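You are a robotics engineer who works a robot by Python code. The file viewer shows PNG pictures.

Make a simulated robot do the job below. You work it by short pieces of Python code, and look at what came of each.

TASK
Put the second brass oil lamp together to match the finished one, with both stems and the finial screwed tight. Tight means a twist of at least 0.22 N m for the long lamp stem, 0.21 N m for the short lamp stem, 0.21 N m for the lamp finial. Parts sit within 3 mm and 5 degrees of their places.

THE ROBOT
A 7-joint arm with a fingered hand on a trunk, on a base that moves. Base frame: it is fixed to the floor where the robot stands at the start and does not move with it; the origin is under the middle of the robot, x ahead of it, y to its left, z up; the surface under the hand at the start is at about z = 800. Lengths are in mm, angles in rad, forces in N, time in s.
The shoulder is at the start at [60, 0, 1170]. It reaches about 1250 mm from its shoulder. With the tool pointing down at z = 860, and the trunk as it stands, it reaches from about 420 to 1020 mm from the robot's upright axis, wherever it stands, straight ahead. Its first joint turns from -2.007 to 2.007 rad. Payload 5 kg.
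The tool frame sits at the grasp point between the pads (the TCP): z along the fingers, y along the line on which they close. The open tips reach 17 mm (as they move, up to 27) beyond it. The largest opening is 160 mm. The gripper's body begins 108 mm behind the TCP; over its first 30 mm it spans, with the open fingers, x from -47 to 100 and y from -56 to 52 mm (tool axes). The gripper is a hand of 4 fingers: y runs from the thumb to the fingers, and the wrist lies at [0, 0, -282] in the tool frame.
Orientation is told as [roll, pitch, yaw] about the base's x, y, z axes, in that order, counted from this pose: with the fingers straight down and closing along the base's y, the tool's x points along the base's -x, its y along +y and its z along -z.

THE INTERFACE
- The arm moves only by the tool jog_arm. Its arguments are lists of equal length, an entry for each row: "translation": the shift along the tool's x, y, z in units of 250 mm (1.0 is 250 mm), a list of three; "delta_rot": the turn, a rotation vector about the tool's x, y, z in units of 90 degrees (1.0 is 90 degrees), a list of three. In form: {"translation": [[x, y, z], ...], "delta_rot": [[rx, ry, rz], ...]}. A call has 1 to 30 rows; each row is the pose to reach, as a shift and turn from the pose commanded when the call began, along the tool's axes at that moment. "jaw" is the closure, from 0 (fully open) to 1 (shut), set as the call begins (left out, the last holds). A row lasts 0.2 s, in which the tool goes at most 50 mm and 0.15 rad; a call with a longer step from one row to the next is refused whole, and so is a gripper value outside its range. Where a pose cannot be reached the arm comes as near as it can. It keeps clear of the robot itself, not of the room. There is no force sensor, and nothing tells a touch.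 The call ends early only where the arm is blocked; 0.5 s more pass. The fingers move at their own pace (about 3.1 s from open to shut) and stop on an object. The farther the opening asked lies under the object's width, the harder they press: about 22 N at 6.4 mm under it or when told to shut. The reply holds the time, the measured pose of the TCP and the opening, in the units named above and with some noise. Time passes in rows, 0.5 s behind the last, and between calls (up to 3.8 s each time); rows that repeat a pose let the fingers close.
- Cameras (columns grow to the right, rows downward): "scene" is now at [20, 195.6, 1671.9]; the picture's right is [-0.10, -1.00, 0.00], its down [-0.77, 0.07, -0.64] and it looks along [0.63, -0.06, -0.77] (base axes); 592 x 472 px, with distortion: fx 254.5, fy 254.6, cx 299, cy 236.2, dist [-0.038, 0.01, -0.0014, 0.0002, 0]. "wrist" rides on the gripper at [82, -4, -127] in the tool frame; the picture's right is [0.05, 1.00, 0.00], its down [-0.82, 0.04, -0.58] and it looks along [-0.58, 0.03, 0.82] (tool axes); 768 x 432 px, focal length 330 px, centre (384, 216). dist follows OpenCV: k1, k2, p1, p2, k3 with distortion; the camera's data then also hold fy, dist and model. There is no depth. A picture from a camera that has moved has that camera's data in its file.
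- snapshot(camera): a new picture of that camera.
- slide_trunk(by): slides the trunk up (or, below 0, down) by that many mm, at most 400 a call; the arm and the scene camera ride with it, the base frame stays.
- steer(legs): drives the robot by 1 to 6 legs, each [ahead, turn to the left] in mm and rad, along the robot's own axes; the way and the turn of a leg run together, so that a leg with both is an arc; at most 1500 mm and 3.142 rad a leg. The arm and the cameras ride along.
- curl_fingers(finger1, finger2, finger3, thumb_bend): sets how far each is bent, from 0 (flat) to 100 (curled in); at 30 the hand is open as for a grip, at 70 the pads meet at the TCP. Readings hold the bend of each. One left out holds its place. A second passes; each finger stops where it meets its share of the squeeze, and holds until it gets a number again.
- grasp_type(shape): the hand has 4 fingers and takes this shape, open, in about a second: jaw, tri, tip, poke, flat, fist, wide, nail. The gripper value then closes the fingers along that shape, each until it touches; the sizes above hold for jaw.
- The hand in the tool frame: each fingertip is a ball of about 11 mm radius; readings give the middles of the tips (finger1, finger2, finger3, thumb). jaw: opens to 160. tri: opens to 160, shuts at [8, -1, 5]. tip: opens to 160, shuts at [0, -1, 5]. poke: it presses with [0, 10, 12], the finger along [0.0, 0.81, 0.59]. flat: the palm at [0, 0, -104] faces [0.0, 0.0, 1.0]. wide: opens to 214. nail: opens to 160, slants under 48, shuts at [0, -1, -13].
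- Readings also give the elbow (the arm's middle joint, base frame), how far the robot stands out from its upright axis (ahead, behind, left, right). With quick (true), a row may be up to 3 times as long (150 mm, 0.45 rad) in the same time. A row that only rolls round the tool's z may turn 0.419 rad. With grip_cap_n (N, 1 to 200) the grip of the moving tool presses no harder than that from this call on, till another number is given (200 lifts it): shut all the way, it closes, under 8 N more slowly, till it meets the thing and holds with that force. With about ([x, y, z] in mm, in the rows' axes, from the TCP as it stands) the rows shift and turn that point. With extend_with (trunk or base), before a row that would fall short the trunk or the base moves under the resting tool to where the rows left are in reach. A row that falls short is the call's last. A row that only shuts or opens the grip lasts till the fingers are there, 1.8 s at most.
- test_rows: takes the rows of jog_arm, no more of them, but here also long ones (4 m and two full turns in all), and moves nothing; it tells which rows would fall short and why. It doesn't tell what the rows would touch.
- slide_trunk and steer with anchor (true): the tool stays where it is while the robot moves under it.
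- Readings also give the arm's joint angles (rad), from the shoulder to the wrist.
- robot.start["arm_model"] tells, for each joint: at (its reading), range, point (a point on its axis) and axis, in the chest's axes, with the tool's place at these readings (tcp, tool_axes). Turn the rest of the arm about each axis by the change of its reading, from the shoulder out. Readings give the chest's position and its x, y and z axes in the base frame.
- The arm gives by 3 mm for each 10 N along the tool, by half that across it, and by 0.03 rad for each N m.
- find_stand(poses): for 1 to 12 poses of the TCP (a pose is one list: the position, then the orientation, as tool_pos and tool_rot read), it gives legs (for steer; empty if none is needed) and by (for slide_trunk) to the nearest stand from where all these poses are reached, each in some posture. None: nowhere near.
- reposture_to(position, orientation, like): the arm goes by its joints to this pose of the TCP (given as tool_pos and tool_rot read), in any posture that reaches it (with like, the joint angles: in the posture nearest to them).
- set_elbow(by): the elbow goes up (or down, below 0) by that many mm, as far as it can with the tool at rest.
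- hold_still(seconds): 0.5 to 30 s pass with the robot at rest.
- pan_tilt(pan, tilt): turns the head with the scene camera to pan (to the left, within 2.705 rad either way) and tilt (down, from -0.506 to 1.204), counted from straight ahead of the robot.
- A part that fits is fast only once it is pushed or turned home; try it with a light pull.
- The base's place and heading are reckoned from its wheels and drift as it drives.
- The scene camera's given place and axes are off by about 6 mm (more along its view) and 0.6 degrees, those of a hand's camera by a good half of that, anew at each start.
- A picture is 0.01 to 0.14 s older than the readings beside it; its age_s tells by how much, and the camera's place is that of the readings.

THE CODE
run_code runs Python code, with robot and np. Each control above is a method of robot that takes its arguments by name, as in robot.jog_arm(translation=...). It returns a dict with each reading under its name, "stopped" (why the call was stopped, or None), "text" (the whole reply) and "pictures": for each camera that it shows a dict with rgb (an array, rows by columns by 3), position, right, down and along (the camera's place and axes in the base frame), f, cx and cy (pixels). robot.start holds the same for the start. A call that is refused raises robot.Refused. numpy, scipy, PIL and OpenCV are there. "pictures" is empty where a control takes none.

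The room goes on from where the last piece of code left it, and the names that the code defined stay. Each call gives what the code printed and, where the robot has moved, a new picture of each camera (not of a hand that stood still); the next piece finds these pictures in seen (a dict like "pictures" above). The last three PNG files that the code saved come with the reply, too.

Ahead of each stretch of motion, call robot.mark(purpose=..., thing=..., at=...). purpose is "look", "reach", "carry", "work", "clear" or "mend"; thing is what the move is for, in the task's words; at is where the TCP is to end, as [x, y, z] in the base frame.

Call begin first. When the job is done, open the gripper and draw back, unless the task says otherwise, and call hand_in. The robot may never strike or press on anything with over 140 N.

Request:
begin()

```text
The code runs in /workdir/runs/start0.
clock: 0.0
tool_pos: [623.8, -139.4, 1095.1]
tool_rot: [0.0, 0.0, -0.001]
gripper_width: 160.0
shape: jaw
bend: [30.0, 30.0, 30.0, 30.0]
fingertips: [[30.4, 90.8, 7.3], [0.2, 89.7, 7.1], [-30.2, 90.3, 7.5], [-0.5, -92.3, 4.2]]
joint angles: [0.618, 0.339, 0.45, 1.937, -0.185, 0.904, -1.646]
elbow: [235.0, -101.4, 1628.3]
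trunk travel left (down, up): [-525.0, 465.0]
robot x, y, heading: [1.8, 0.3, 0.002]
stands out: [679.0, 310.0, 350.0, 350.0]
chest position: [0.9, 1.1, 1170.5]
chest axes: [[1.0, 0.0, -0.0001], [0.0, 1.0, 0.0], [0.0001, 0.0, 1.0]]
head pan, tilt: [-0.096, 0.88]
at 0 s; pictures: scene, wrist
```

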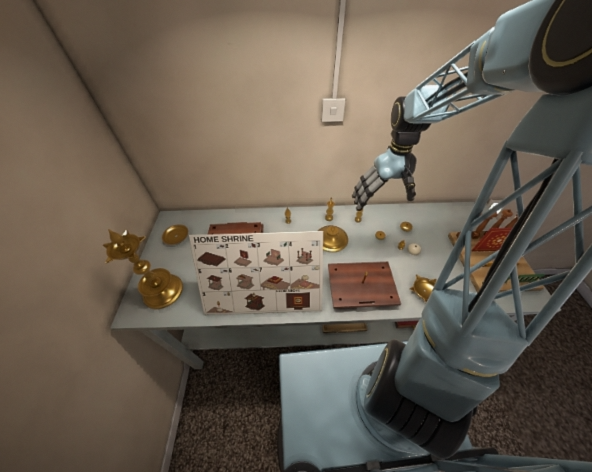

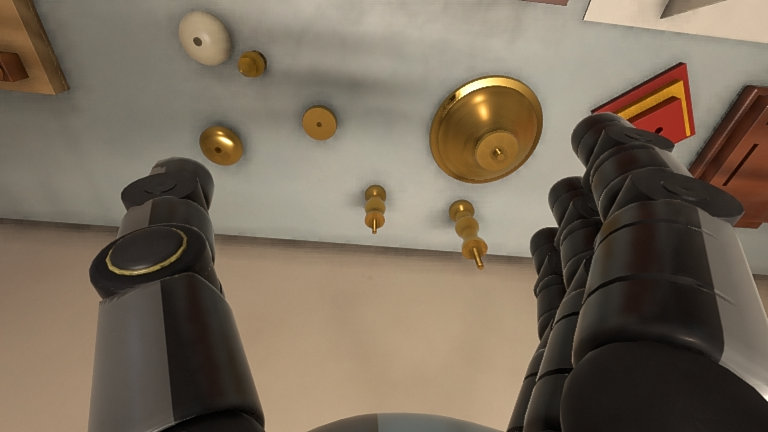

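```python
from PIL import Image
import cv2, json
print(robot.start.keys())
for k,v in robot.start.items():
    if k not in ('pictures','text'): print(k, v)
for n,p in robot.start['pictures'].items():
    print(n, {k:v for k,v in p.items() if k!='rgb'})
def save(p, name, box=None, s=3):
    im = p['rgb'] if isinstance(p,dict) else p
    if box: im = im[box[1]:box[3], box[0]:box[2]]
    im = cv2.resize(np.ascontiguousarray(im), None, fx=s, fy=s, interpolation=cv2.INTER_CUBIC)
    Image.fromarray(im).save(name)
S0=robot.start['pictures']['scene']; W0=robot.start['pictures']['wrist']
save(S0,'a.png',(90,180,330,340),6)
save(S0,'b.png',(300,170,560,340),6)
save(W0,'c.png',None,2)
```

```text
dict_keys(['stopped', 'text', 'clock', 'tool_pos', 'tool_rot', 'gripper_width', 'shape', 'bend', 'fingertips', 'joint angles', 'elbow', 'trunk travel left (down, up)', 'robot x, y, heading', 'stands out', 'chest position', 'chest axes', 'head pan, tilt', 'pictures', 'arm_model'])
stopped None
clock 0.0
tool_pos [623.8, -139.4, 1095.1]
tool_rot [0.0, 0.0, -0.001]
gripper_width 160.0
shape jaw
bend [30.0, 30.0, 30.0, 30.0]
fingertips [[30.4, 90.8, 7.3], [0.2, 89.7, 7.1], [-30.2, 90.3, 7.5], [-0.5, -92.3, 4.2]]
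joint angles [0.618, 0.339, 0.45, 1.937, -0.185, 0.904, -1.646]
elbow [235.0, -101.4, 1628.3]
trunk travel left (down, up) [-525.0, 465.0]
robot x, y, heading [1.8, 0.3, 0.002]
stands out [679.0, 310.0, 350.0, 350.0]
chest position [0.9, 1.1, 1170.5]
chest axes [[1.0, 0.0, -0.0001], [0.0, 1.0, 0.0], [0.0001, 0.0, 1.0]]
head pan, tilt [-0.096, 0.88]
arm_model {'at': [0.6182, 0.33877, 0.45064, 1.93784, -0.18413, 0.90478, -1.64637], 'range': [[-1.95477, 1.95477], [-0.31416, 2.70526], [-2.56563, 2.56563], [0.03491, 2.56563], [-2.86234, 2.86234], [-2.00713, 2.00713], [-3.00197, 3.00197]], 'point': [[59.9, 0.0, -99.9], [59.9, 0.0, 0.1], [100.5, -28.8, 141.3], [235.9, -102.1, 458.0], [377.1, -120.6, 400.3], [622.8, -139.0, 206.7], [622.9, -139.0, 136.7]], 'axis': [[0.0001, 0.0, -1.0], [0.5795, 0.815, 0.0], [0.2708, -0.1926, 0.9432], [0.1868, 0.9717, 0.1448], [0.7842, -0.0587, -0.6177], [0.0753, 0.9972, 0.0008], [0.0002, 0.0008, -1.0]], 'slides': [False, False, False, False, False, False, False], 'tcp': [622.9, -138.8, -75.0], 'tool_axes': [[-1.0, -0.0002, -0.0002], [-0.0002, 1.0, 0.0008], [0.0002, 0.0008, -1.0]]}
scene {'position': array([  20. ,  195.6, 1671.9]), 'right': array([-0.0951, -0.9955,  0.    ]), 'down': array([-0.7676,  0.0733, -0.6367]), 'along': array([ 0.6338, -0.0605, -0.7711]), 'f': 254.5, 'cx': 299.0, 'cy': 236.2, 'fy': 254.6, 'dist': array([-0.038 ,  0.01  , -0.0014,  0.0002,  0.    ]), 'model': 'radial', 'age_s': 0.054}
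wrist {'position': array([ 540.4, -143.9, 1221.9]), 'right': array([-5.000e-02,  9.988e-01, -9.000e-04]), 'down': array([0.8153, 0.0414, 0.5776]), 'along': array([ 0.5769,  0.0282, -0.8163]), 'f': 330.5, 'cx': 384.0, 'cy': 216.0, 'age_s': 0.037}
at 0 s; pictures: a.png, b.png, c.png
```

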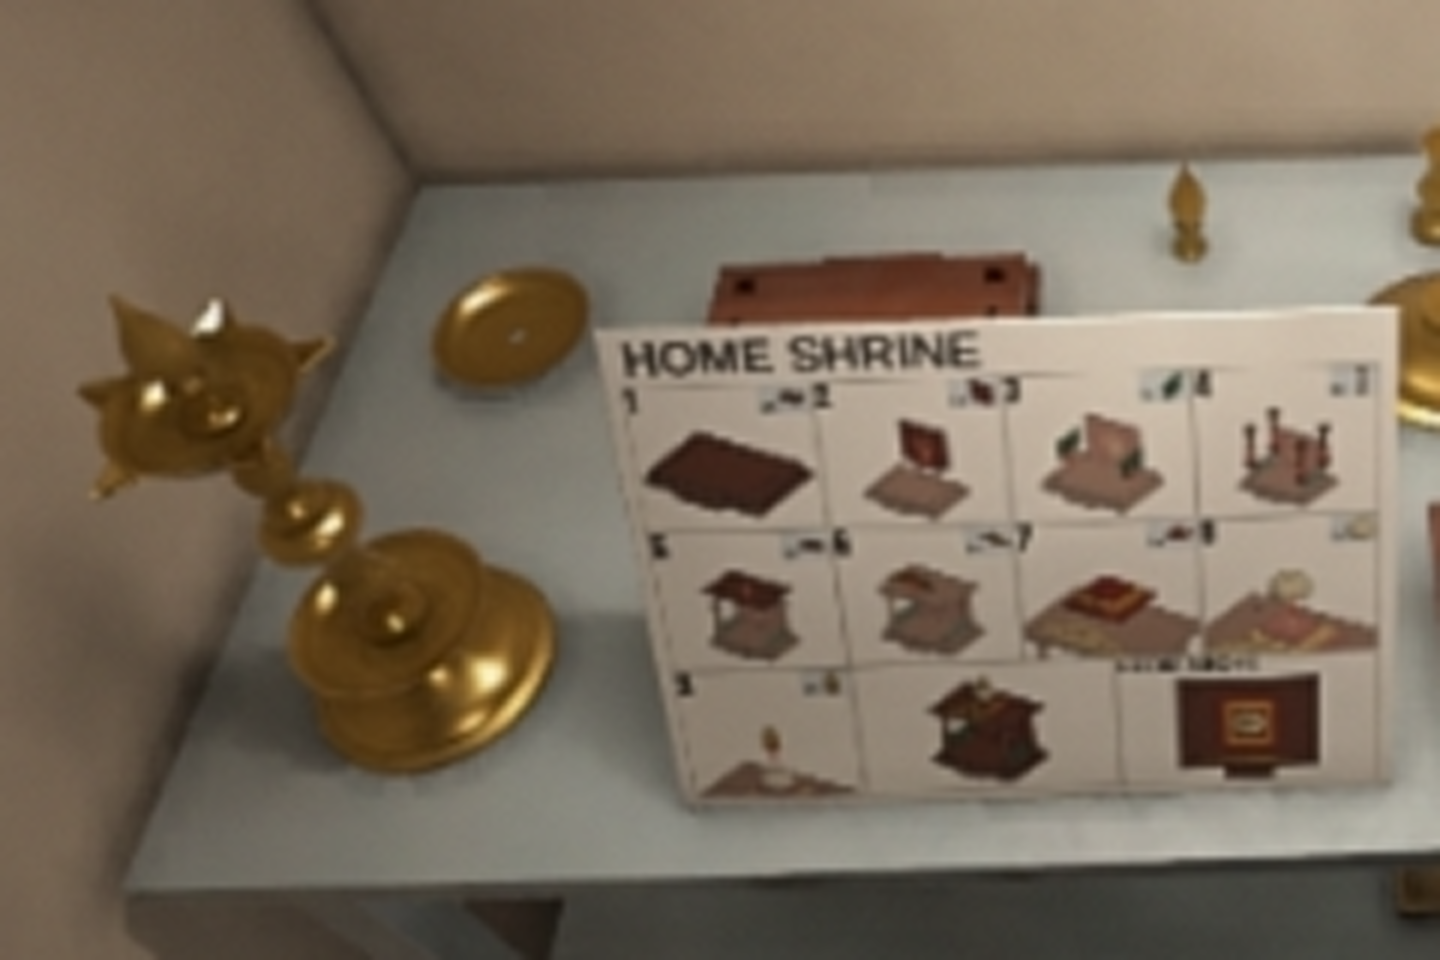

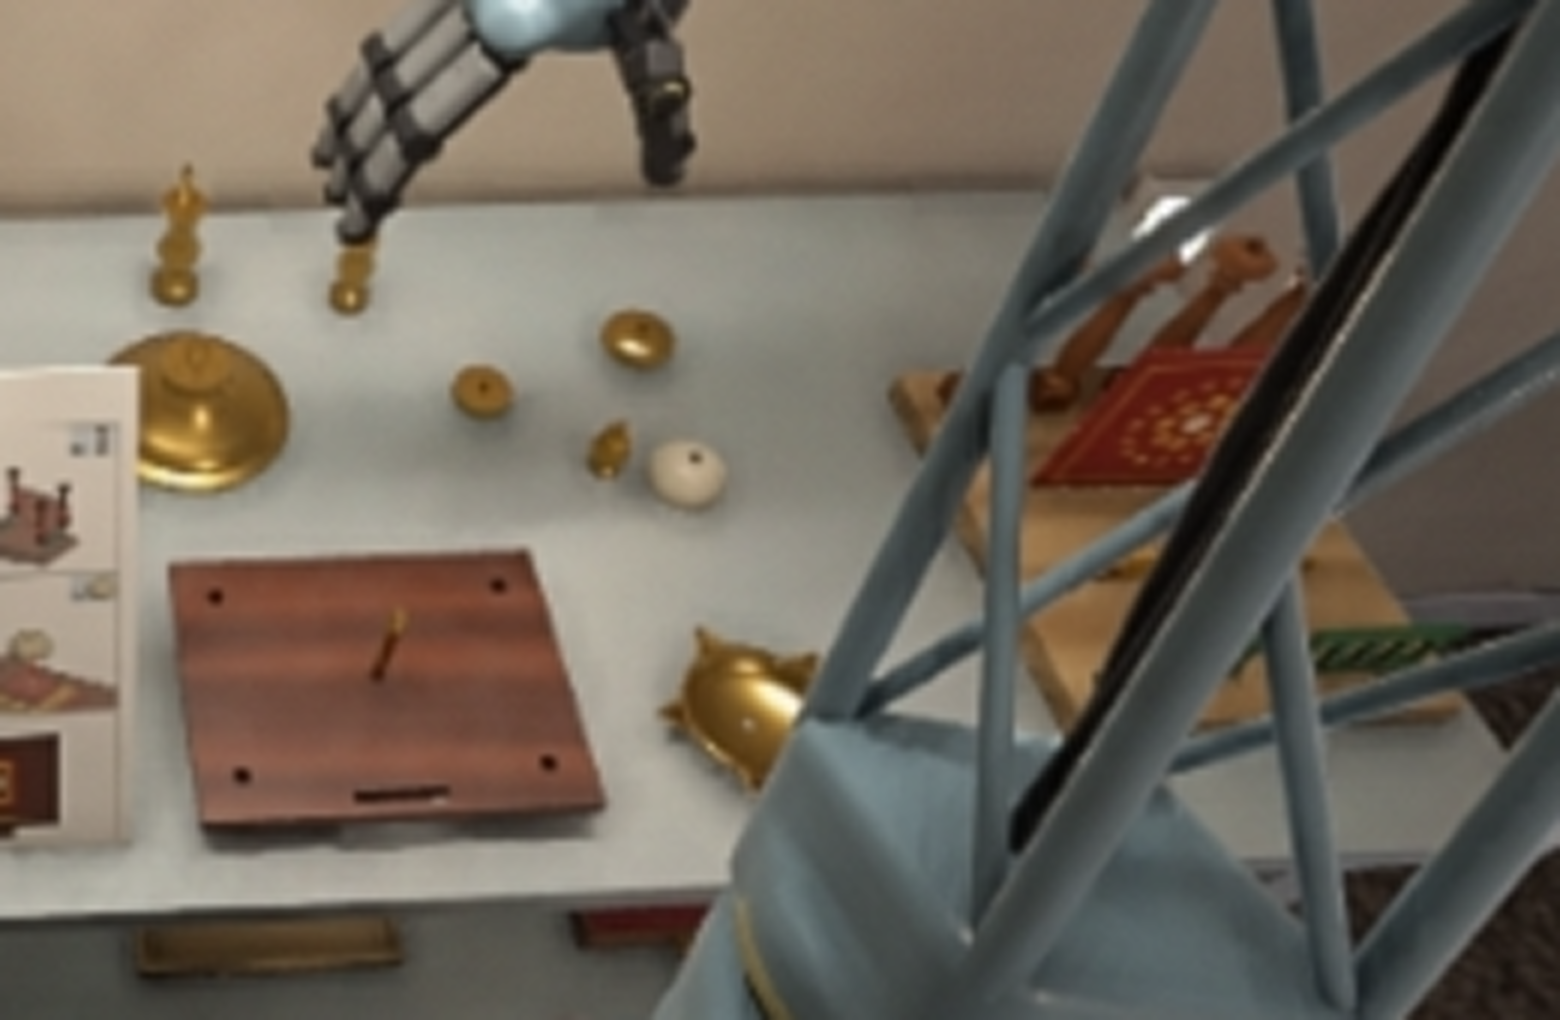

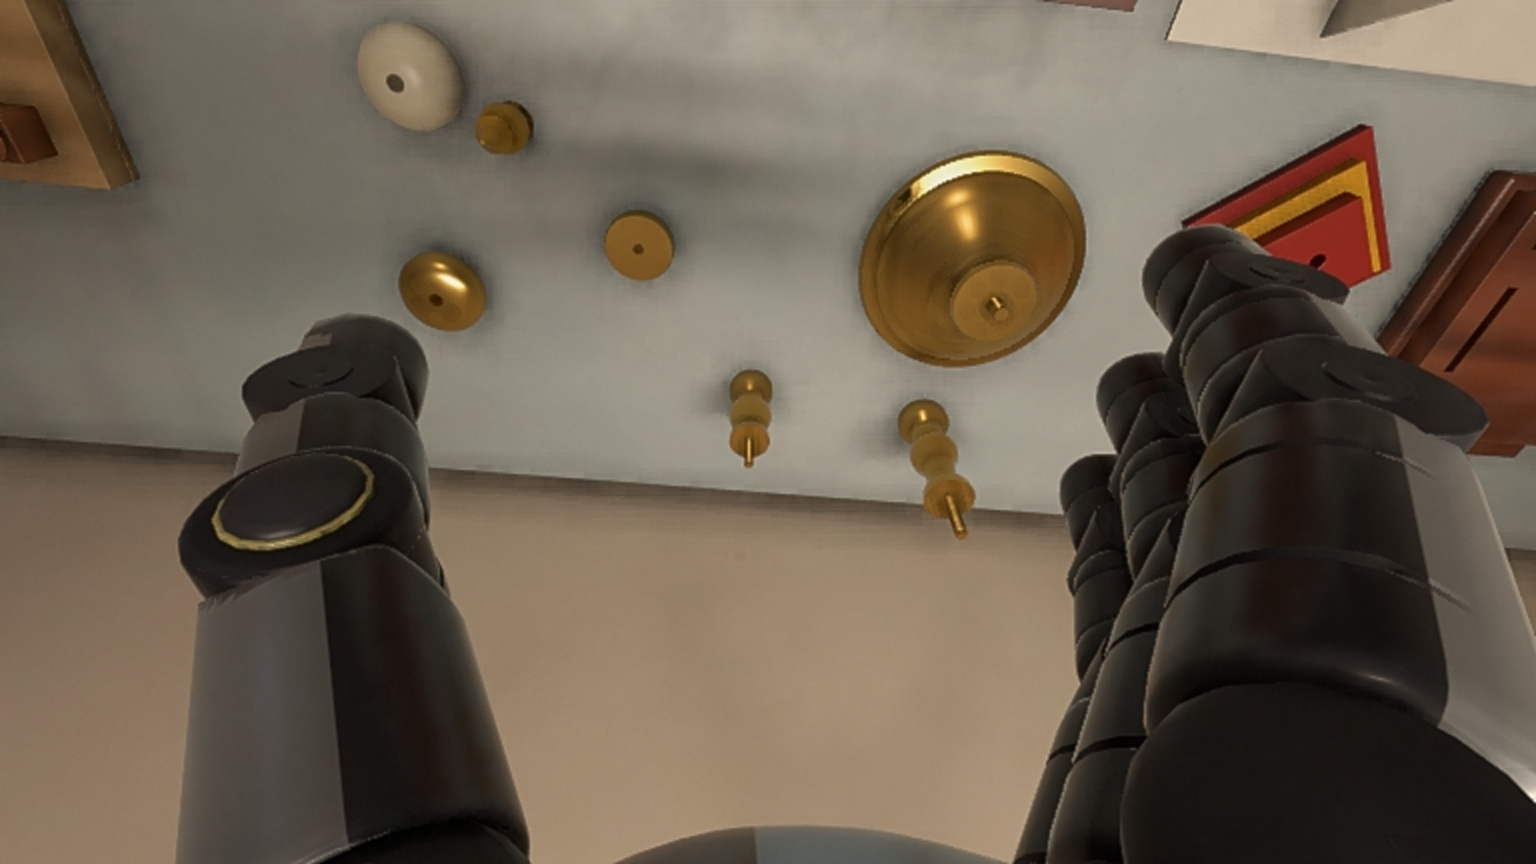

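```python
from scipy.spatial.transform import Rotation as Rot
def ray(p,u,v):
    fy=p.get('fy',p['f'])
    if 'dist' in p and p['dist'] is not None:
        K=np.array([[p['f'],0,p['cx']],[0,fy,p['cy']],[0,0,1.]])
        x,y=cv2.undistortPoints(np.array([[[u,v]]],float),K,np.array(p['dist'],float))[0,0]
    else:
        x,y=(u-p['cx'])/p['f'],(v-p['cy'])/fy
    d=x*np.array(p['right'])+y*np.array(p['down'])+np.array(p['along'])
    return np.array(p['position'],float), d/np.linalg.norm(d)
def onz(p,u,v,z):
    o,d=ray(p,u,v); return o+d*(z-o[2])/d[2]
def proj(p,X):
    X=np.atleast_2d(np.array(X,float))-p['position']
    c=np.stack([X@p['right'],X@p['down'],X@p['along']],1)
    x,y=c[:,0]/c[:,2],c[:,1]/c[:,2]
    if 'dist' in p and p['dist'] is not None:
        k1,k2,p1,p2,k3=p['dist']; r2=x*x+y*y; f=1+k1*r2+k2*r2*r2+k3*r2**3
        x,y=x*f+2*p1*x*y+p2*(r2+2*x*x), y*f+p1*(r2+2*y*y)+2*p2*x*y
    return np.stack([p['cx']+p['f']*x,p['cy']+p.get('fy',p['f'])*y],1)
def tri(obs):
    A=np.zeros((3,3));b=np.zeros(3);R=[]
    for p,u,v in obs:
        o,d=ray(p,u,v);M=np.eye(3)-np.outer(d,d);A+=M;b+=M@o;R.append((o,M))
    X=np.linalg.solve(A,b)
    return X,[round(float(np.linalg.norm(M@(X-o))),1) for o,M in R]
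def avg(cam,n=8):
    ps=[robot.snapshot(camera=cam)['pictures'][cam] for i in range(n)]
    p=dict(ps[-1]); p['rgb']=np.mean([q['rgb'].astype(float) for q in ps],0).round().astype(np.uint8)
    for k in ('position','right','down','along'): p[k]=np.mean([q[k] for q in ps],0)
    return p
np.set_printoptions(precision=2,suppress=True,linewidth=150)
r=robot.snapshot(camera='scene'); print(r['text'])
S0=avg('scene',12); W0=avg('wrist',8)
print(robot.snapshot(camera='scene').get('clock'))
save(S0,'a.png',(95,215,200,320),12)
save(W0,'b.png',(170,0,570,290),4)
def sb(x,y): return (300+(x+.5)/6-.5,170+(y+.5)/6-.5)
def wc(x,y): return ((x+.5)/2-.5,(y+.5)/2-.5)
for n,a,b in [('white',(695,457),(396,83)),('bead',(642,328),(436,299)),('disc',(484,386),(638,249)),('longtip',(187,167),(962,535)),('foot stud',(195,345),(1000,313))]:
    print(n,tri([(S0,*sb(*a)),(W0,*wc(*b))]))
```

```text
taken
None
white (array([ 596.82, -331.2 ,  853.51]), [4.1, 4.1])
bead (array([ 709.37, -334.47,  860.35]), [3.3, 3.3])
disc (array([ 678.68, -213.93,  846.09]), [0.7, 0.7])
longtip (array([811.74, -16.02, 942.83]), [5.1, 5.1])
foot stud (array([693.3 ,  -7.23, 889.51]), [4.4, 4.4])
at 0 s; pictures: a.png, b.png
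```

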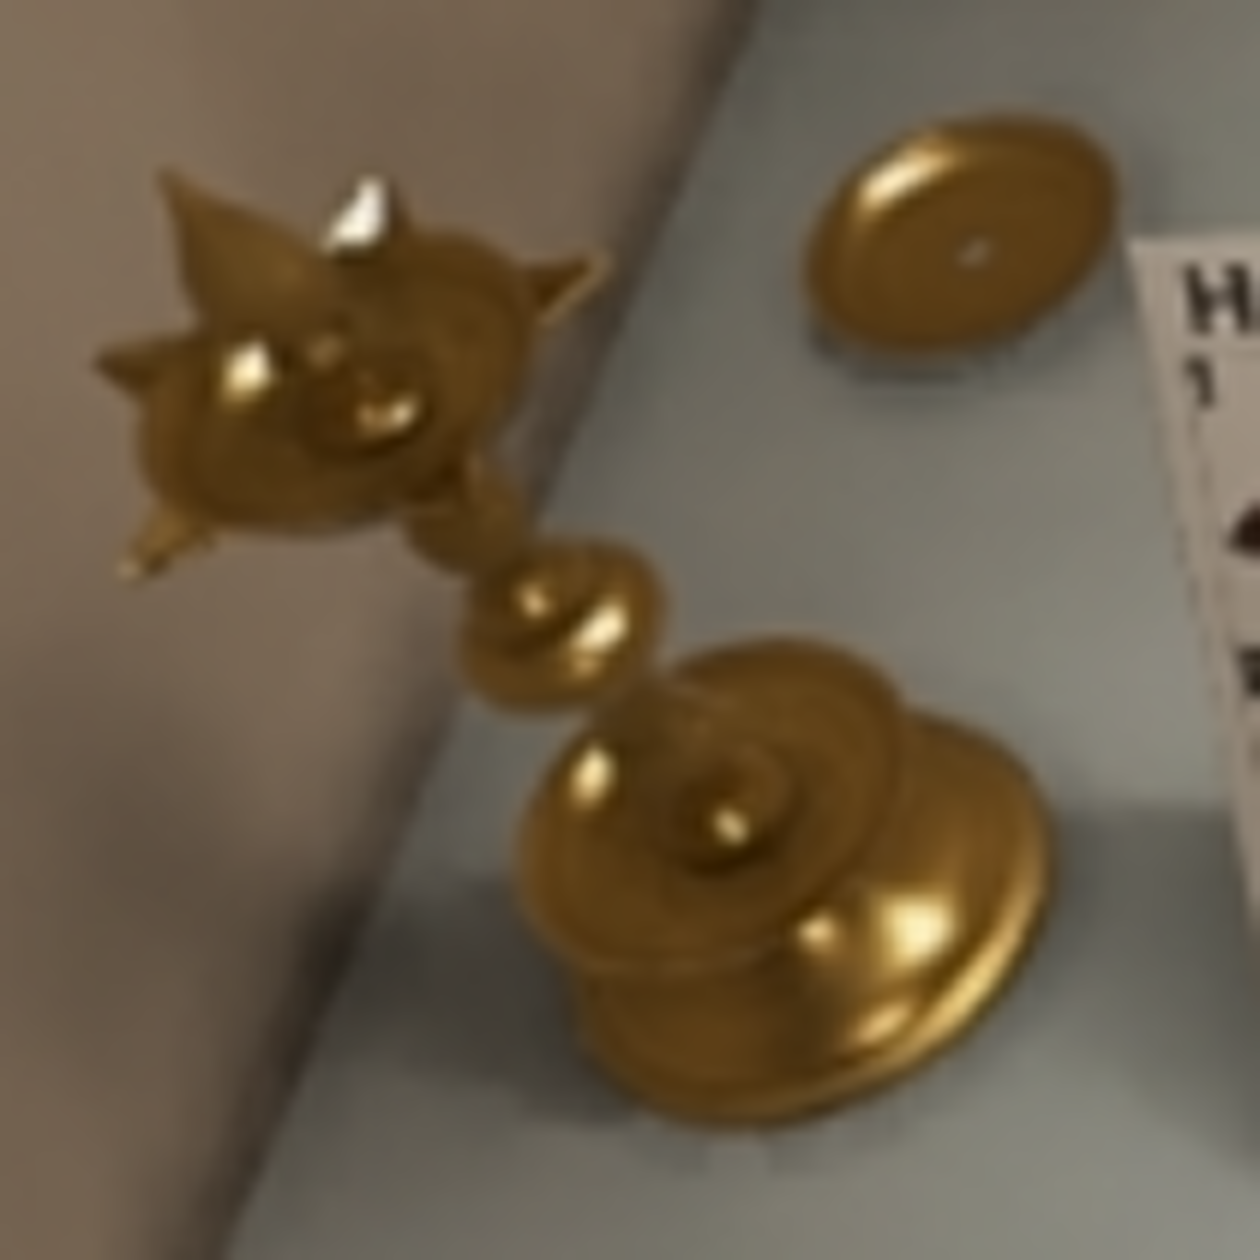

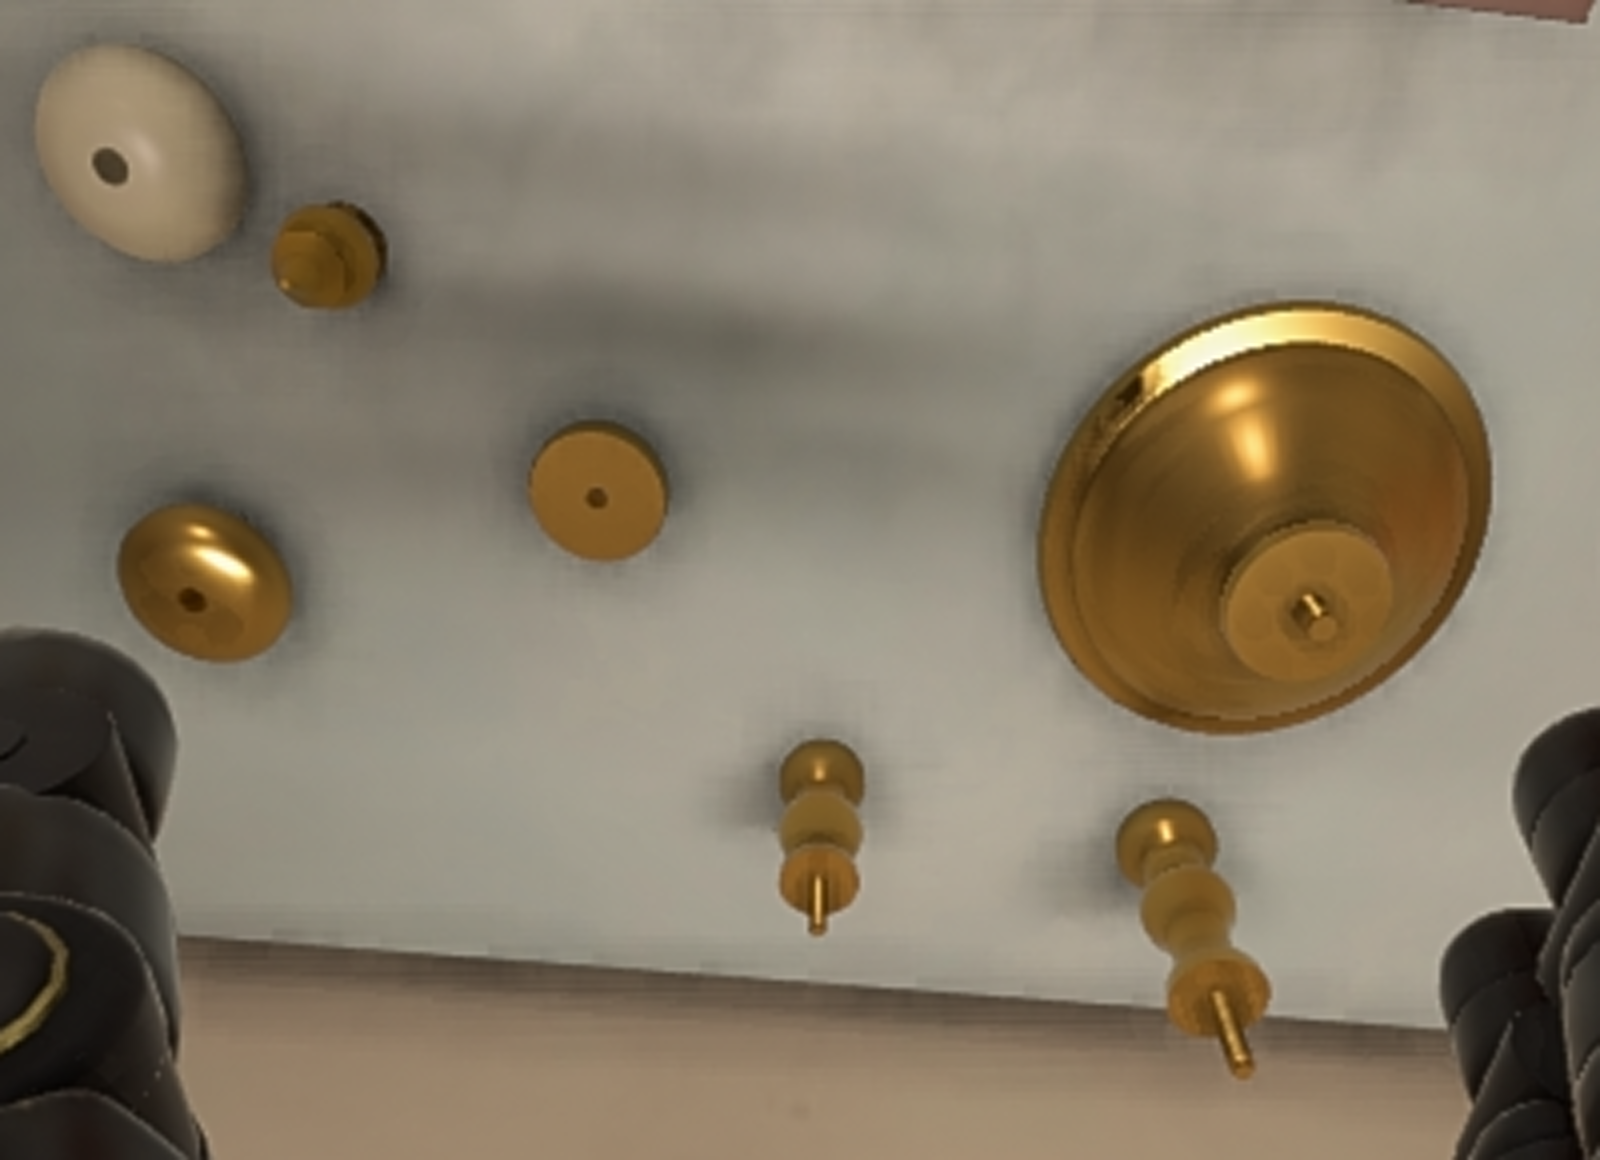

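```python
def sa(x,y): return (90+(x+.5)/6-.5,180+(y+.5)/6-.5)
def s12(x,y): return (95+(x+.5)/12-.5,215+(y+.5)/12-.5)
for z in (800,820):
  print('z',z)
  for n,uv in [('tab FL',sa(128,892)),('tab BL',sa(418,186)),('tab FR',sb(1540,820)),('tab BR',sb(1100,192)),('dish',sa(517,337)),('finial',sa(1190,250)),('lampfoot',s12(815,915)),('card L',sa(690,803)),('card R',sa(1388,785)),('bowl',sb(750,724)),('long',sb(175,290)),('short',sb(348,298)),('foot',sb(192,415)),('roof c',sb(380,690))]:
    print(n,onz(S0,*uv,z))
  def wb(x,y): return (170+(x+.5)/4-.5,(y+.5)/4-.5)
  for n,uv in [('long',wb(1165,840)),('short',wb(822,778)),('foot',wb(1263,515)),('wall1',wb(200,938)),('wall2',wb(1440,1028))]:
    print(' w',n,onz(W0,*uv,z))
print('card corner',tri([(S0,*sb(128,845)),(W0,*wc(1168,40))]))
print('roof corner',tri([(S0,*sb(170,565)),(W0,*wc(1134,10))]))
print('tray corner',tri([(S0,*sb(897,378)),(W0,*wc(110,188))]))
```

```text
z 800
tab FL [384.23 818.82 800.  ]
tab BL [963.15 793.9  800.  ]
tab FR [ 308.49 -790.61  800.  ]
tab BR [ 874.01 -828.3   800.  ]
dish [791.37 677.61 800.  ]
finial [831.65 170.11 800.  ]
lampfoot [516.88 671.45 800.  ]
card L [411.77 497.73 800.  ]
card R [384.91  81.69 800.  ]
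bowl [ 424.57 -324.13  800.  ]
long [834.73 -23.39 800.  ]
short [ 813.31 -157.33  800.  ]
foot [708.45 -14.43 800.  ]
roof c [472.45 -95.01 800.  ]
 w long [820.53 -11.5  800.  ]
 w short [ 799.26 -144.57  800.  ]
 w foot [690.68  -3.11 800.  ]
 w wall1 [ 888.22 -394.77  800.  ]
 w wall2 [911.03 123.93 800.  ]
z 820
tab FL [375.87 804.53 820.  ]
tab BL [941.52 780.18 820.  ]
tab FR [ 301.87 -767.99  820.  ]
tab BR [ 854.42 -804.82  820.  ]
dish [773.67 666.55 820.  ]
finial [813.03 170.7  820.  ]
lampfoot [505.48 660.54 820.  ]
card L [402.79 490.8  820.  ]
card R [376.54  84.3  820.  ]
bowl [ 415.29 -312.2   820.  ]
long [816.04 -18.36 820.  ]
short [ 795.12 -149.23  820.  ]
foot [692.66  -9.61 820.  ]
roof c [462.07 -88.34 820.  ]
 w long [807.25 -17.78 820.  ]
 w short [ 786.98 -144.54  820.  ]
 w foot [683.55  -9.79 820.  ]
 w wall1 [ 871.73 -382.88  820.  ]
 w wall2 [893.46 111.23 820.  ]
card corner (array([507.32,  96.86, 675.48]), [73.4, 73.4])
roof corner (array([549.85,  32.2 , 846.22]), [0.8, 0.8])
tray corner (array([ 665.27, -522.13,  831.37]), [4.0, 4.0])
at 0 s; pictures: none, as the robot has not moved
```

```python
for z in (950,980,1000,1020,1040):
    a=onz(S0,*sa(598,328),z); b=onz(S0,*sa(1398,308),z); print(z,a,b,np.linalg.norm(a-b))
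for z in (200,300,400): print('base corner',onz(S0,280,354,z), onz(S0,385,344,z))
# finished lamp heights
L0=onz(S0,*s12(815,915),810)
for n,uv in [('dish',(712,805)),('bead',(562,628)),('bowl',(335,385)),('tip',(165,175))]:
    o,d=ray(S0,*s12(*uv)); t=((L0-o)[:2]@d[:2])/(d[:2]@d[:2]); print(n,o+t*d)
R0=np.diag([-1.,1,-1])
def Rm(rpy): return Rot.from_euler('xyz',rpy).as_matrix()@R0
def rpy(R): return Rot.from_matrix(R@R0).as_euler('xyz')
def RY(yaw,tilt=0):  # deg; tilt>0: fingers lean forward (away from camera side)
    return Rm([0,-np.radians(tilt),np.radians(yaw)])
cmd={'p':np.array(robot.start['tool_pos']),'R':Rm([0,0,0])}
def rows_of(poses):
    T=[list(map(float,cmd['R'].T@(np.array(p)-cmd['p'])/250)) for p,R in poses]
    D=[list(map(float,Rot.from_matrix(cmd['R'].T@R).as_rotvec()/(np.pi/2))) for p,R in poses]
    return T,D
def test(poses):
    T,D=rows_of(poses); r=robot.test_rows(translation=T,delta_rot=D); return r
for yaw,tilt in [(40,0),(40,8),(40,12),(60,12),(90,12)]:
    print(yaw,tilt,test([([720,300,1100],RY(yaw,tilt)),([785,672,900],RY(yaw,tilt)),([785,672,820],RY(yaw,tilt))])['text'])
print(robot.find_stand(poses=[[785,672,820,0,0,0.7],[690,-3,900,0,0,0],[690,-3,1200,0,0,0],[420,-320,830,0,0,0]]))
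```

```text
950 [661.32 545.36 950.  ] [630.47  48.64 950.  ] 497.6803289666486
980 [634.67 530.83 980.  ] [605.1   54.74 980.  ] 476.9982263637958
1000 [ 616.9   521.14 1000.  ] [ 588.19   58.82 1000.  ] 463.2101579618939
1020 [ 599.14  511.45 1020.  ] [ 571.28   62.89 1020.  ] 449.4220895599921
1040 [ 581.37  501.76 1040.  ] [ 554.36   66.96 1040.  ] 435.63402115809015
base corner [408.7  262.85 200.  ] [ 403.65 -325.07  200.  ]
base corner [382.29 258.28 300.  ] [ 377.58 -289.7   300.  ]
base corner [355.88 253.71 400.  ] [ 351.52 -254.33  400.  ]
dish [510.33 666.88 880.89]
bead [511.06 666.12 975.97]
bowl [ 509.34  667.9  1087.63]
tip [ 510.75  666.44 1163.59]
40 0 would fall short: row 2, 3 (row 2: the arm is stretched; short by 32.0 mm and 0.0 rad; no clear posture reaches the last pose from here; it does with the base 200.0 mm ahead and 0.0 to the left; it does with the tool turned by [0.524, -0.052, 0.0] rad about the base axes; with extend_with the robot looks for a place from which the rows are in reach)
fingertips at the last pose, as now bent (base frame): [[703.0, 722.0, 813.0], [726.0, 742.0, 814.0], [749.0, 761.0, 814.0], [843.0, 602.0, 816.0]]
40 8 every row is in reach
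fingertips at the last pose, as now bent (base frame): [[704.0, 723.0, 809.0], [727.0, 742.0, 814.0], [750.0, 761.0, 818.0], [844.0, 603.0, 816.0]]
40 12 every row is in reach
fingertips at the last pose, as now bent (base frame): [[705.0, 724.0, 807.0], [727.0, 743.0, 814.0], [750.0, 762.0, 820.0], [844.0, 603.0, 816.0]]
60 12 every row is in reach
fingertips at the last pose, as now bent (base frame): [[692.0, 694.0, 807.0], [707.0, 719.0, 814.0], [722.0, 744.0, 820.0], [864.0, 628.0, 817.0]]
90 12 every row is in reach
fingertips at the last pose, as now bent (base frame): [[694.0, 645.0, 807.0], [694.0, 674.0, 814.0], [694.0, 704.0, 820.0], [876.0, 674.0, 817.0]]
{'stopped': None, 'text': 'legs: [[0.0, 1.25], [237.2, 0.0], [0.0, -1.25]]\nby: 0.0', 'legs': [[0.0, 1.25], [237.2, 0.0], [0.0, -1.25]], 'by': 0.0, 'pictures': {}}
at 0 s; pictures: scene, wrist
```

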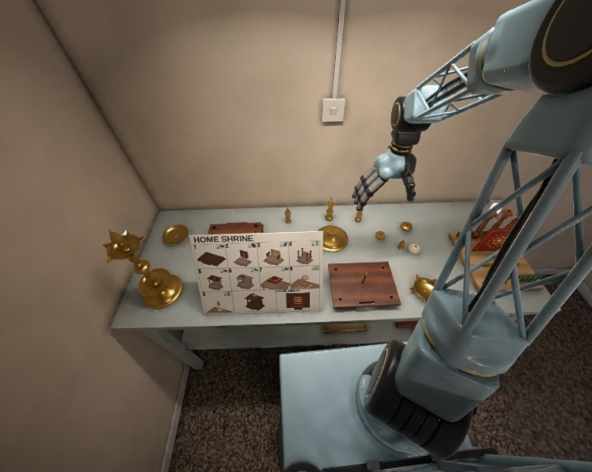

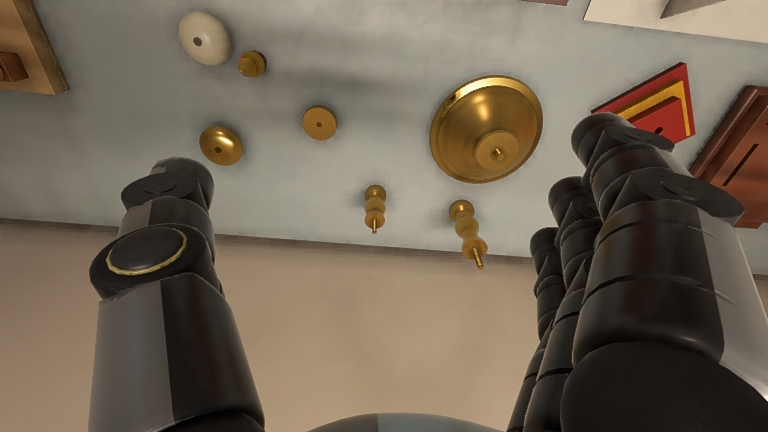

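```python
from scipy.spatial.transform import Slerp
from scipy.interpolate import PchipInterpolator
ps=[robot.snapshot(camera='wrist')['pictures']['wrist'] for i in range(6)]
print('cam pos noise',np.std([p['position'] for p in ps],0), np.std([p['along'] for p in ps],0)*1000)
print('card top',tri([(S0,*sa(1398,308)),(W0,*wc(1168,40))]))
last={}
def show(r):
    print('stopped',r['stopped'],'| t',r['clock'],'pos',r['tool_pos'],'rot',np.degrees(r['tool_rot']),'w',r['gripper_width'],'bend',r['bend'])
    print('  q',r['joint angles'],'elbow',r['elbow'],'chest',r['chest position'],'| cmd',cmd['p'],np.degrees(rpy(cmd['R'])))
def go(poses,quiet=False,**kw):
    global last
    for i in range(0,len(poses),30):
        ch=poses[i:i+30]
        T,D=rows_of(ch)
        r=robot.jog_arm(translation=T,delta_rot=D,**kw); last=r
        cmd['p']=np.array(ch[-1][0],float); cmd['R']=ch[-1][1]
        if r['stopped']:
            print(r['text']); break
    if not quiet: show(r)
    return r
def path(wps,v=40,w=0.12,ease=True):
    # wps: list of (pos,yaw,tilt); smooth path from the commanded pose
    e=np.degrees(rpy(cmd['R'])); y0=cmd.get('yaw',e[2]); 
    P=np.array([[*cmd['p'],y0,-e[1]]]+[[*p,y,t] for p,y,t in wps],float)
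    d=np.diff(P,axis=0); seg=np.maximum(np.linalg.norm(d[:,:3],axis=1)/v,np.radians(np.hypot(d[:,3],d[:,4]))/w)
    s=np.r_[0,np.cumsum(np.maximum(seg,1e-3))]; f=PchipInterpolator(s,P)
    ss=np.linspace(0,s[-1],400); Q=f(ss); dq=np.diff(Q,axis=0)
    c=np.r_[0,np.cumsum(np.maximum(np.linalg.norm(dq[:,:3],axis=1)/v,np.radians(np.hypot(dq[:,3],dq[:,4]))/w)+1e-9)]
    L=c[-1]
    if ease and L>2:
        n=int(np.ceil(L))+1; sp=np.ones(n); sp[0]=sp[-1]=0.5
    else:
        n=max(1,int(np.ceil(L))); sp=np.ones(n)
    u=np.cumsum(sp)/sp.sum()*L
    Q=f(np.interp(u,c,ss))
    return [(q[:3],RY(q[3],q[4])) for q in Q], P[-1,3]
def move(wps,v=40,w=0.12,ease=True,quiet=False,**kw):
    poses,y=path(wps,v,w,ease); r=go(poses,quiet=quiet,**kw); cmd['yaw']=y; return r
robot.mark(purpose='reach',thing='drip dish of the lamp',at=[785,672,830])
r=move([([705,-10,1050],35,0)])
W1=avg('wrist',6)
save(W1,'a.png',None,2)
```

```text
cam pos noise [0. 0. 0.] [0. 0. 0.]
card top (array([580.44,  27.11, 963.55]), [40.5, 40.5])
stopped None | t 1.9 pos [701.8, -11.0, 1049.5] rot [-0.11 -0.17 34.89] w 160.0 bend [30.0, 30.0, 30.0, 30.0]
  q [0.45, 0.527, 0.569, 1.808, -0.351, 0.908, -1.906] elbow [323.7, -101.0, 1585.1] chest [0.8, 1.0, 1170.5] | cmd [ 705.  -10. 1050.] [ 0.  0. 35.]
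at 2 s; pictures: scene, wrist, a.png
```

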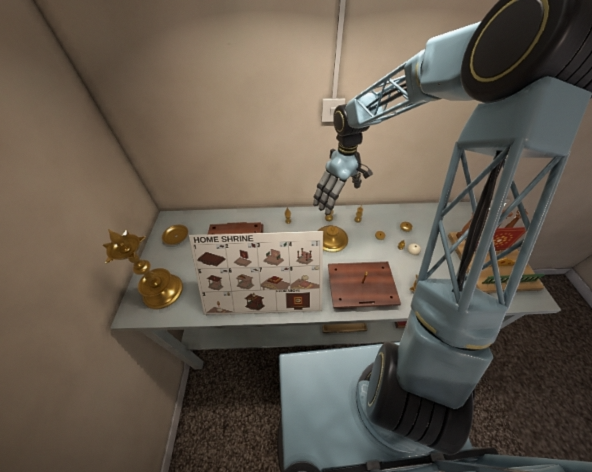

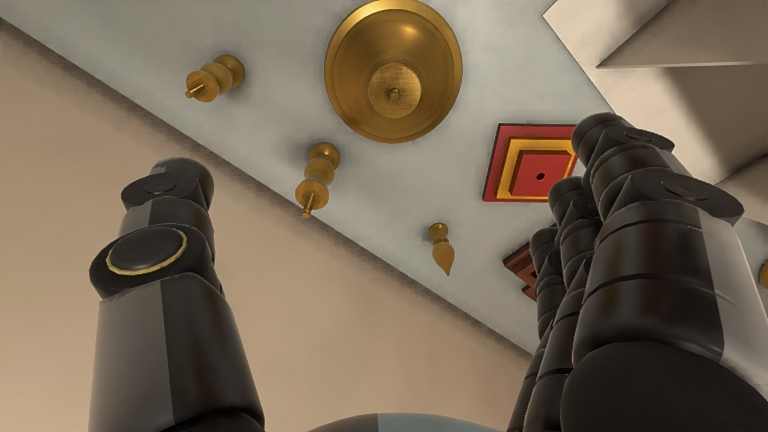

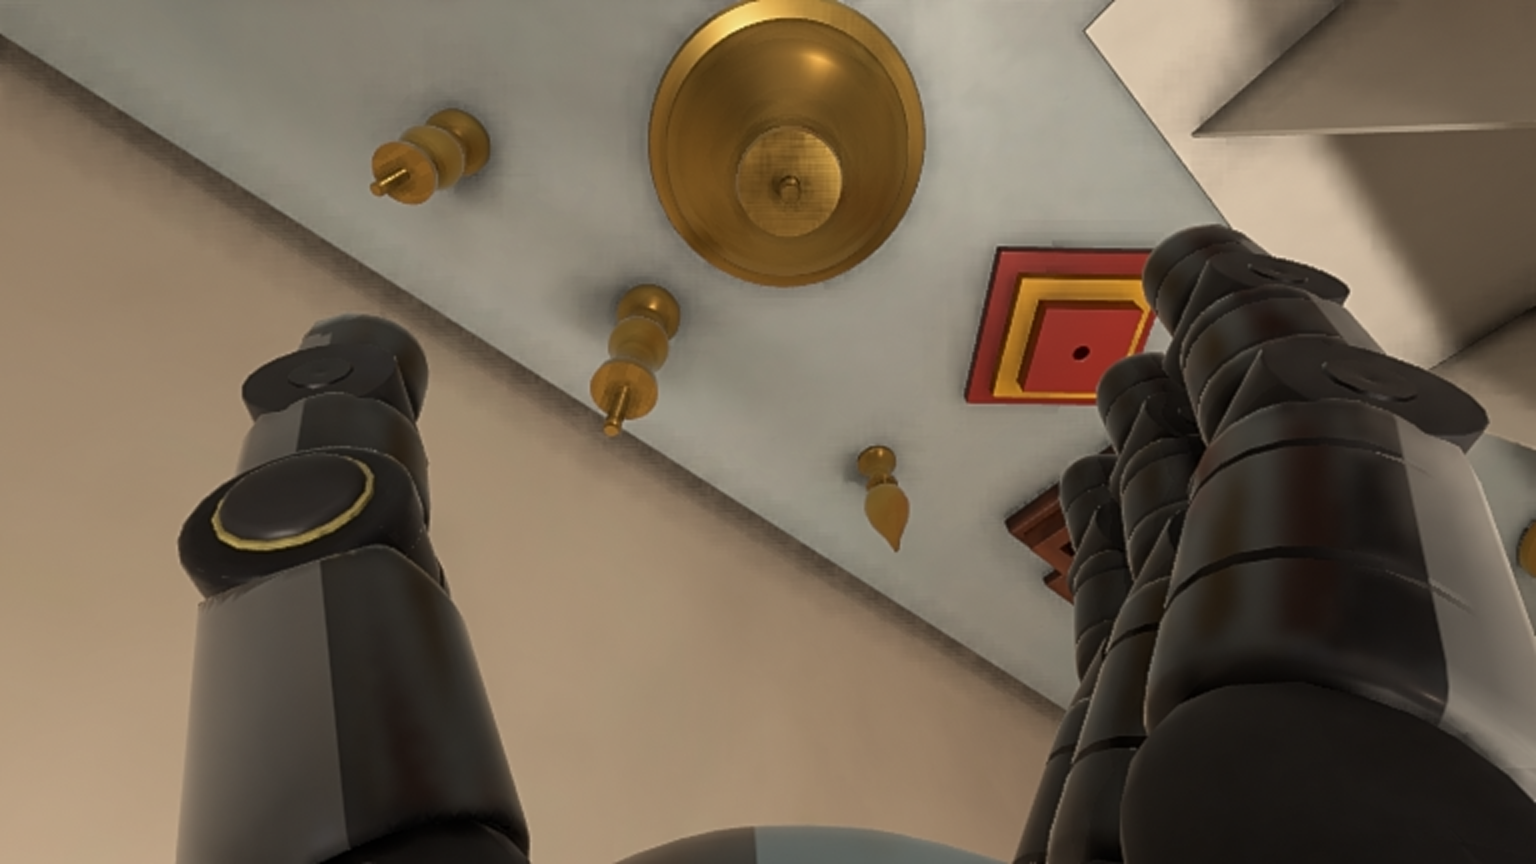

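```python
def camR(p): return np.stack([p['right'],p['down'],p['along']],1)
for p,r in ((W0,robot.start),(robot.start['pictures']['wrist'],robot.start),(W1,last),(last['pictures']['wrist'],last),(seen['wrist'],last)):
    R=Rm(r['tool_rot']); print(R.T@(p['position']-np.array(r['tool_pos'])), (R.T@camR(p)).T.round(4).tolist(), p['position'])
def tiles(items,name,half=16,s=12,cols=4):
    ims=[]
    for p,(u,v) in items:
        u0,v0=int(round(u))-half,int(round(v))-half
        im=cv2.copyMakeBorder(p['rgb'],100,100,100,100,cv2.BORDER_CONSTANT)[v0+100:v0+100+2*half,u0+100:u0+100+2*half]
        im=cv2.resize(im,None,fx=s,fy=s,interpolation=cv2.INTER_CUBIC)
        c=(int((u-u0+.5)*s),int((v-v0+.5)*s))
        cv2.drawMarker(im,c,(0,255,255),cv2.MARKER_CROSS,14,1)
        cv2.putText(im,f'{u:.1f},{v:.1f}',(4,16),cv2.FONT_HERSHEY_SIMPLEX,.55,(255,255,255),1)
        ims.append(im)
    while len(ims)%cols: ims.append(np.zeros_like(ims[0]))
    Image.fromarray(np.vstack([np.hstack(ims[i:i+cols]) for i in range(0,len(ims),cols)])).save(name)
tiles([(W0,(500,156)),(W0,(480.5,267.5)),(W0,(374,231.5)),(W0,(659,130)),(W1,(395,98)),(W1,(305.5,215)),(W1,(187.5,94)),(W1,(540,176))],'a.png')
save(W1,'b.png',(170,0,490,290),5)
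```

```text
Traceback (most recent call last):
  File "code6", line 3, in <module>
    for p,r in ((W0,robot.start),(robot.start['pictures']['wrist'],robot.start),(W1,last),(last['pictures']['wrist'],last),(seen['wrist'],last)):
                                                                                           ~~~~~~~~~~~~~~~~^^^^^^^^^
KeyError: 'wrist'
at 2 s; pictures: none, as the robot has not moved
```

```python
for p,r in ((W0,robot.start),(robot.start['pictures']['wrist'],robot.start),(W1,last),(seen['wrist'],last)):
    R=Rm(r['tool_rot']); print(R.T@(p['position']-np.array(r['tool_pos'])), (R.T@camR(p)).T.round(4).tolist(), p['position'])
def tiles(items,name,half=16,s=12,cols=4):
    ims=[]
    for p,(u,v) in items:
        u0,v0=int(round(u))-half,int(round(v))-half
        im=cv2.copyMakeBorder(p['rgb'],100,100,100,100,cv2.BORDER_CONSTANT)[v0+100:v0+100+2*half,u0+100:u0+100+2*half]
        im=cv2.resize(im,None,fx=s,fy=s,interpolation=cv2.INTER_CUBIC)
        c=(int((u-u0+.5)*s),int((v-v0+.5)*s))
        cv2.drawMarker(im,c,(0,255,255),cv2.MARKER_CROSS,14,1)
        cv2.putText(im,f'{u:.1f},{v:.1f}',(4,16),cv2.FONT_HERSHEY_SIMPLEX,.55,(255,255,255),1)
        ims.append(im)
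    while len(ims)%cols: ims.append(np.zeros_like(ims[0]))
    Image.fromarray(np.vstack([np.hstack(ims[i:i+cols]) for i in range(0,len(ims),cols)])).save(name)
tiles([(W0,(500,156)),(W0,(480.5,267.5)),(W0,(374,231.5)),(W0,(659,130)),(W1,(395,98)),(W1,(305.5,215)),(W1,(187.5,94)),(W1,(540,176))],'a.png')
save(W1,'b.png',(170,0,490,290),5)
print(last['text'])
```

```text
[  83.4    -4.58 -126.8 ] [[0.051, 0.9987, 0.0009], [-0.8153, 0.0422, -0.5776], [-0.5769, 0.0288, 0.8163]] [ 540.4 -143.9 1221.9]
[  83.4    -4.58 -126.8 ] [[0.051, 0.9987, 0.0009], [-0.8153, 0.0422, -0.5776], [-0.5769, 0.0288, 0.8163]] [ 540.4 -143.9 1221.9]
[  80.34   -4.3  -128.03] [[0.0532, 0.9986, -0.0009], [-0.8158, 0.043, -0.5768], [-0.576, 0.0315, 0.8169]] [ 637.9  -60.5 1177.3]
[  80.34   -4.3  -128.03] [[0.0532, 0.9986, -0.0009], [-0.8158, 0.043, -0.5768], [-0.576, 0.0315, 0.8169]] [ 637.9  -60.5 1177.3]
clock: 1.9
tool_pos: [701.8, -11.0, 1049.5]
tool_rot: [-0.002, -0.003, 0.609]
gripper_width: 160.0
shape: jaw
bend: [30.0, 30.0, 30.0, 30.0]
fingertips: [[29.8, 90.0, 6.4], [0.0, 90.1, 5.8], [-29.7, 90.7, 5.9], [-0.5, -92.3, 4.2]]
joint angles: [0.45, 0.527, 0.569, 1.808, -0.351, 0.908, -1.906]
elbow: [323.7, -101.0, 1585.1]
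joints allow a turn about the tool's z of: [6.109, -1.745]
trunk travel left (down, up): [-525.0, 465.0]
robot x, y, heading: [1.8, 0.3, 0.002]
stands out: [776.0, 310.0, 350.0, 350.0]
chest position: [0.8, 1.0, 1170.5]
chest axes: [[1.0, 0.0, 0.0], [0.0, 1.0, 0.0001], [0.0, -0.0001, 1.0]]
head pan, tilt: [-0.096, 0.88]
at 2 s; pictures: a.png, b.png
```

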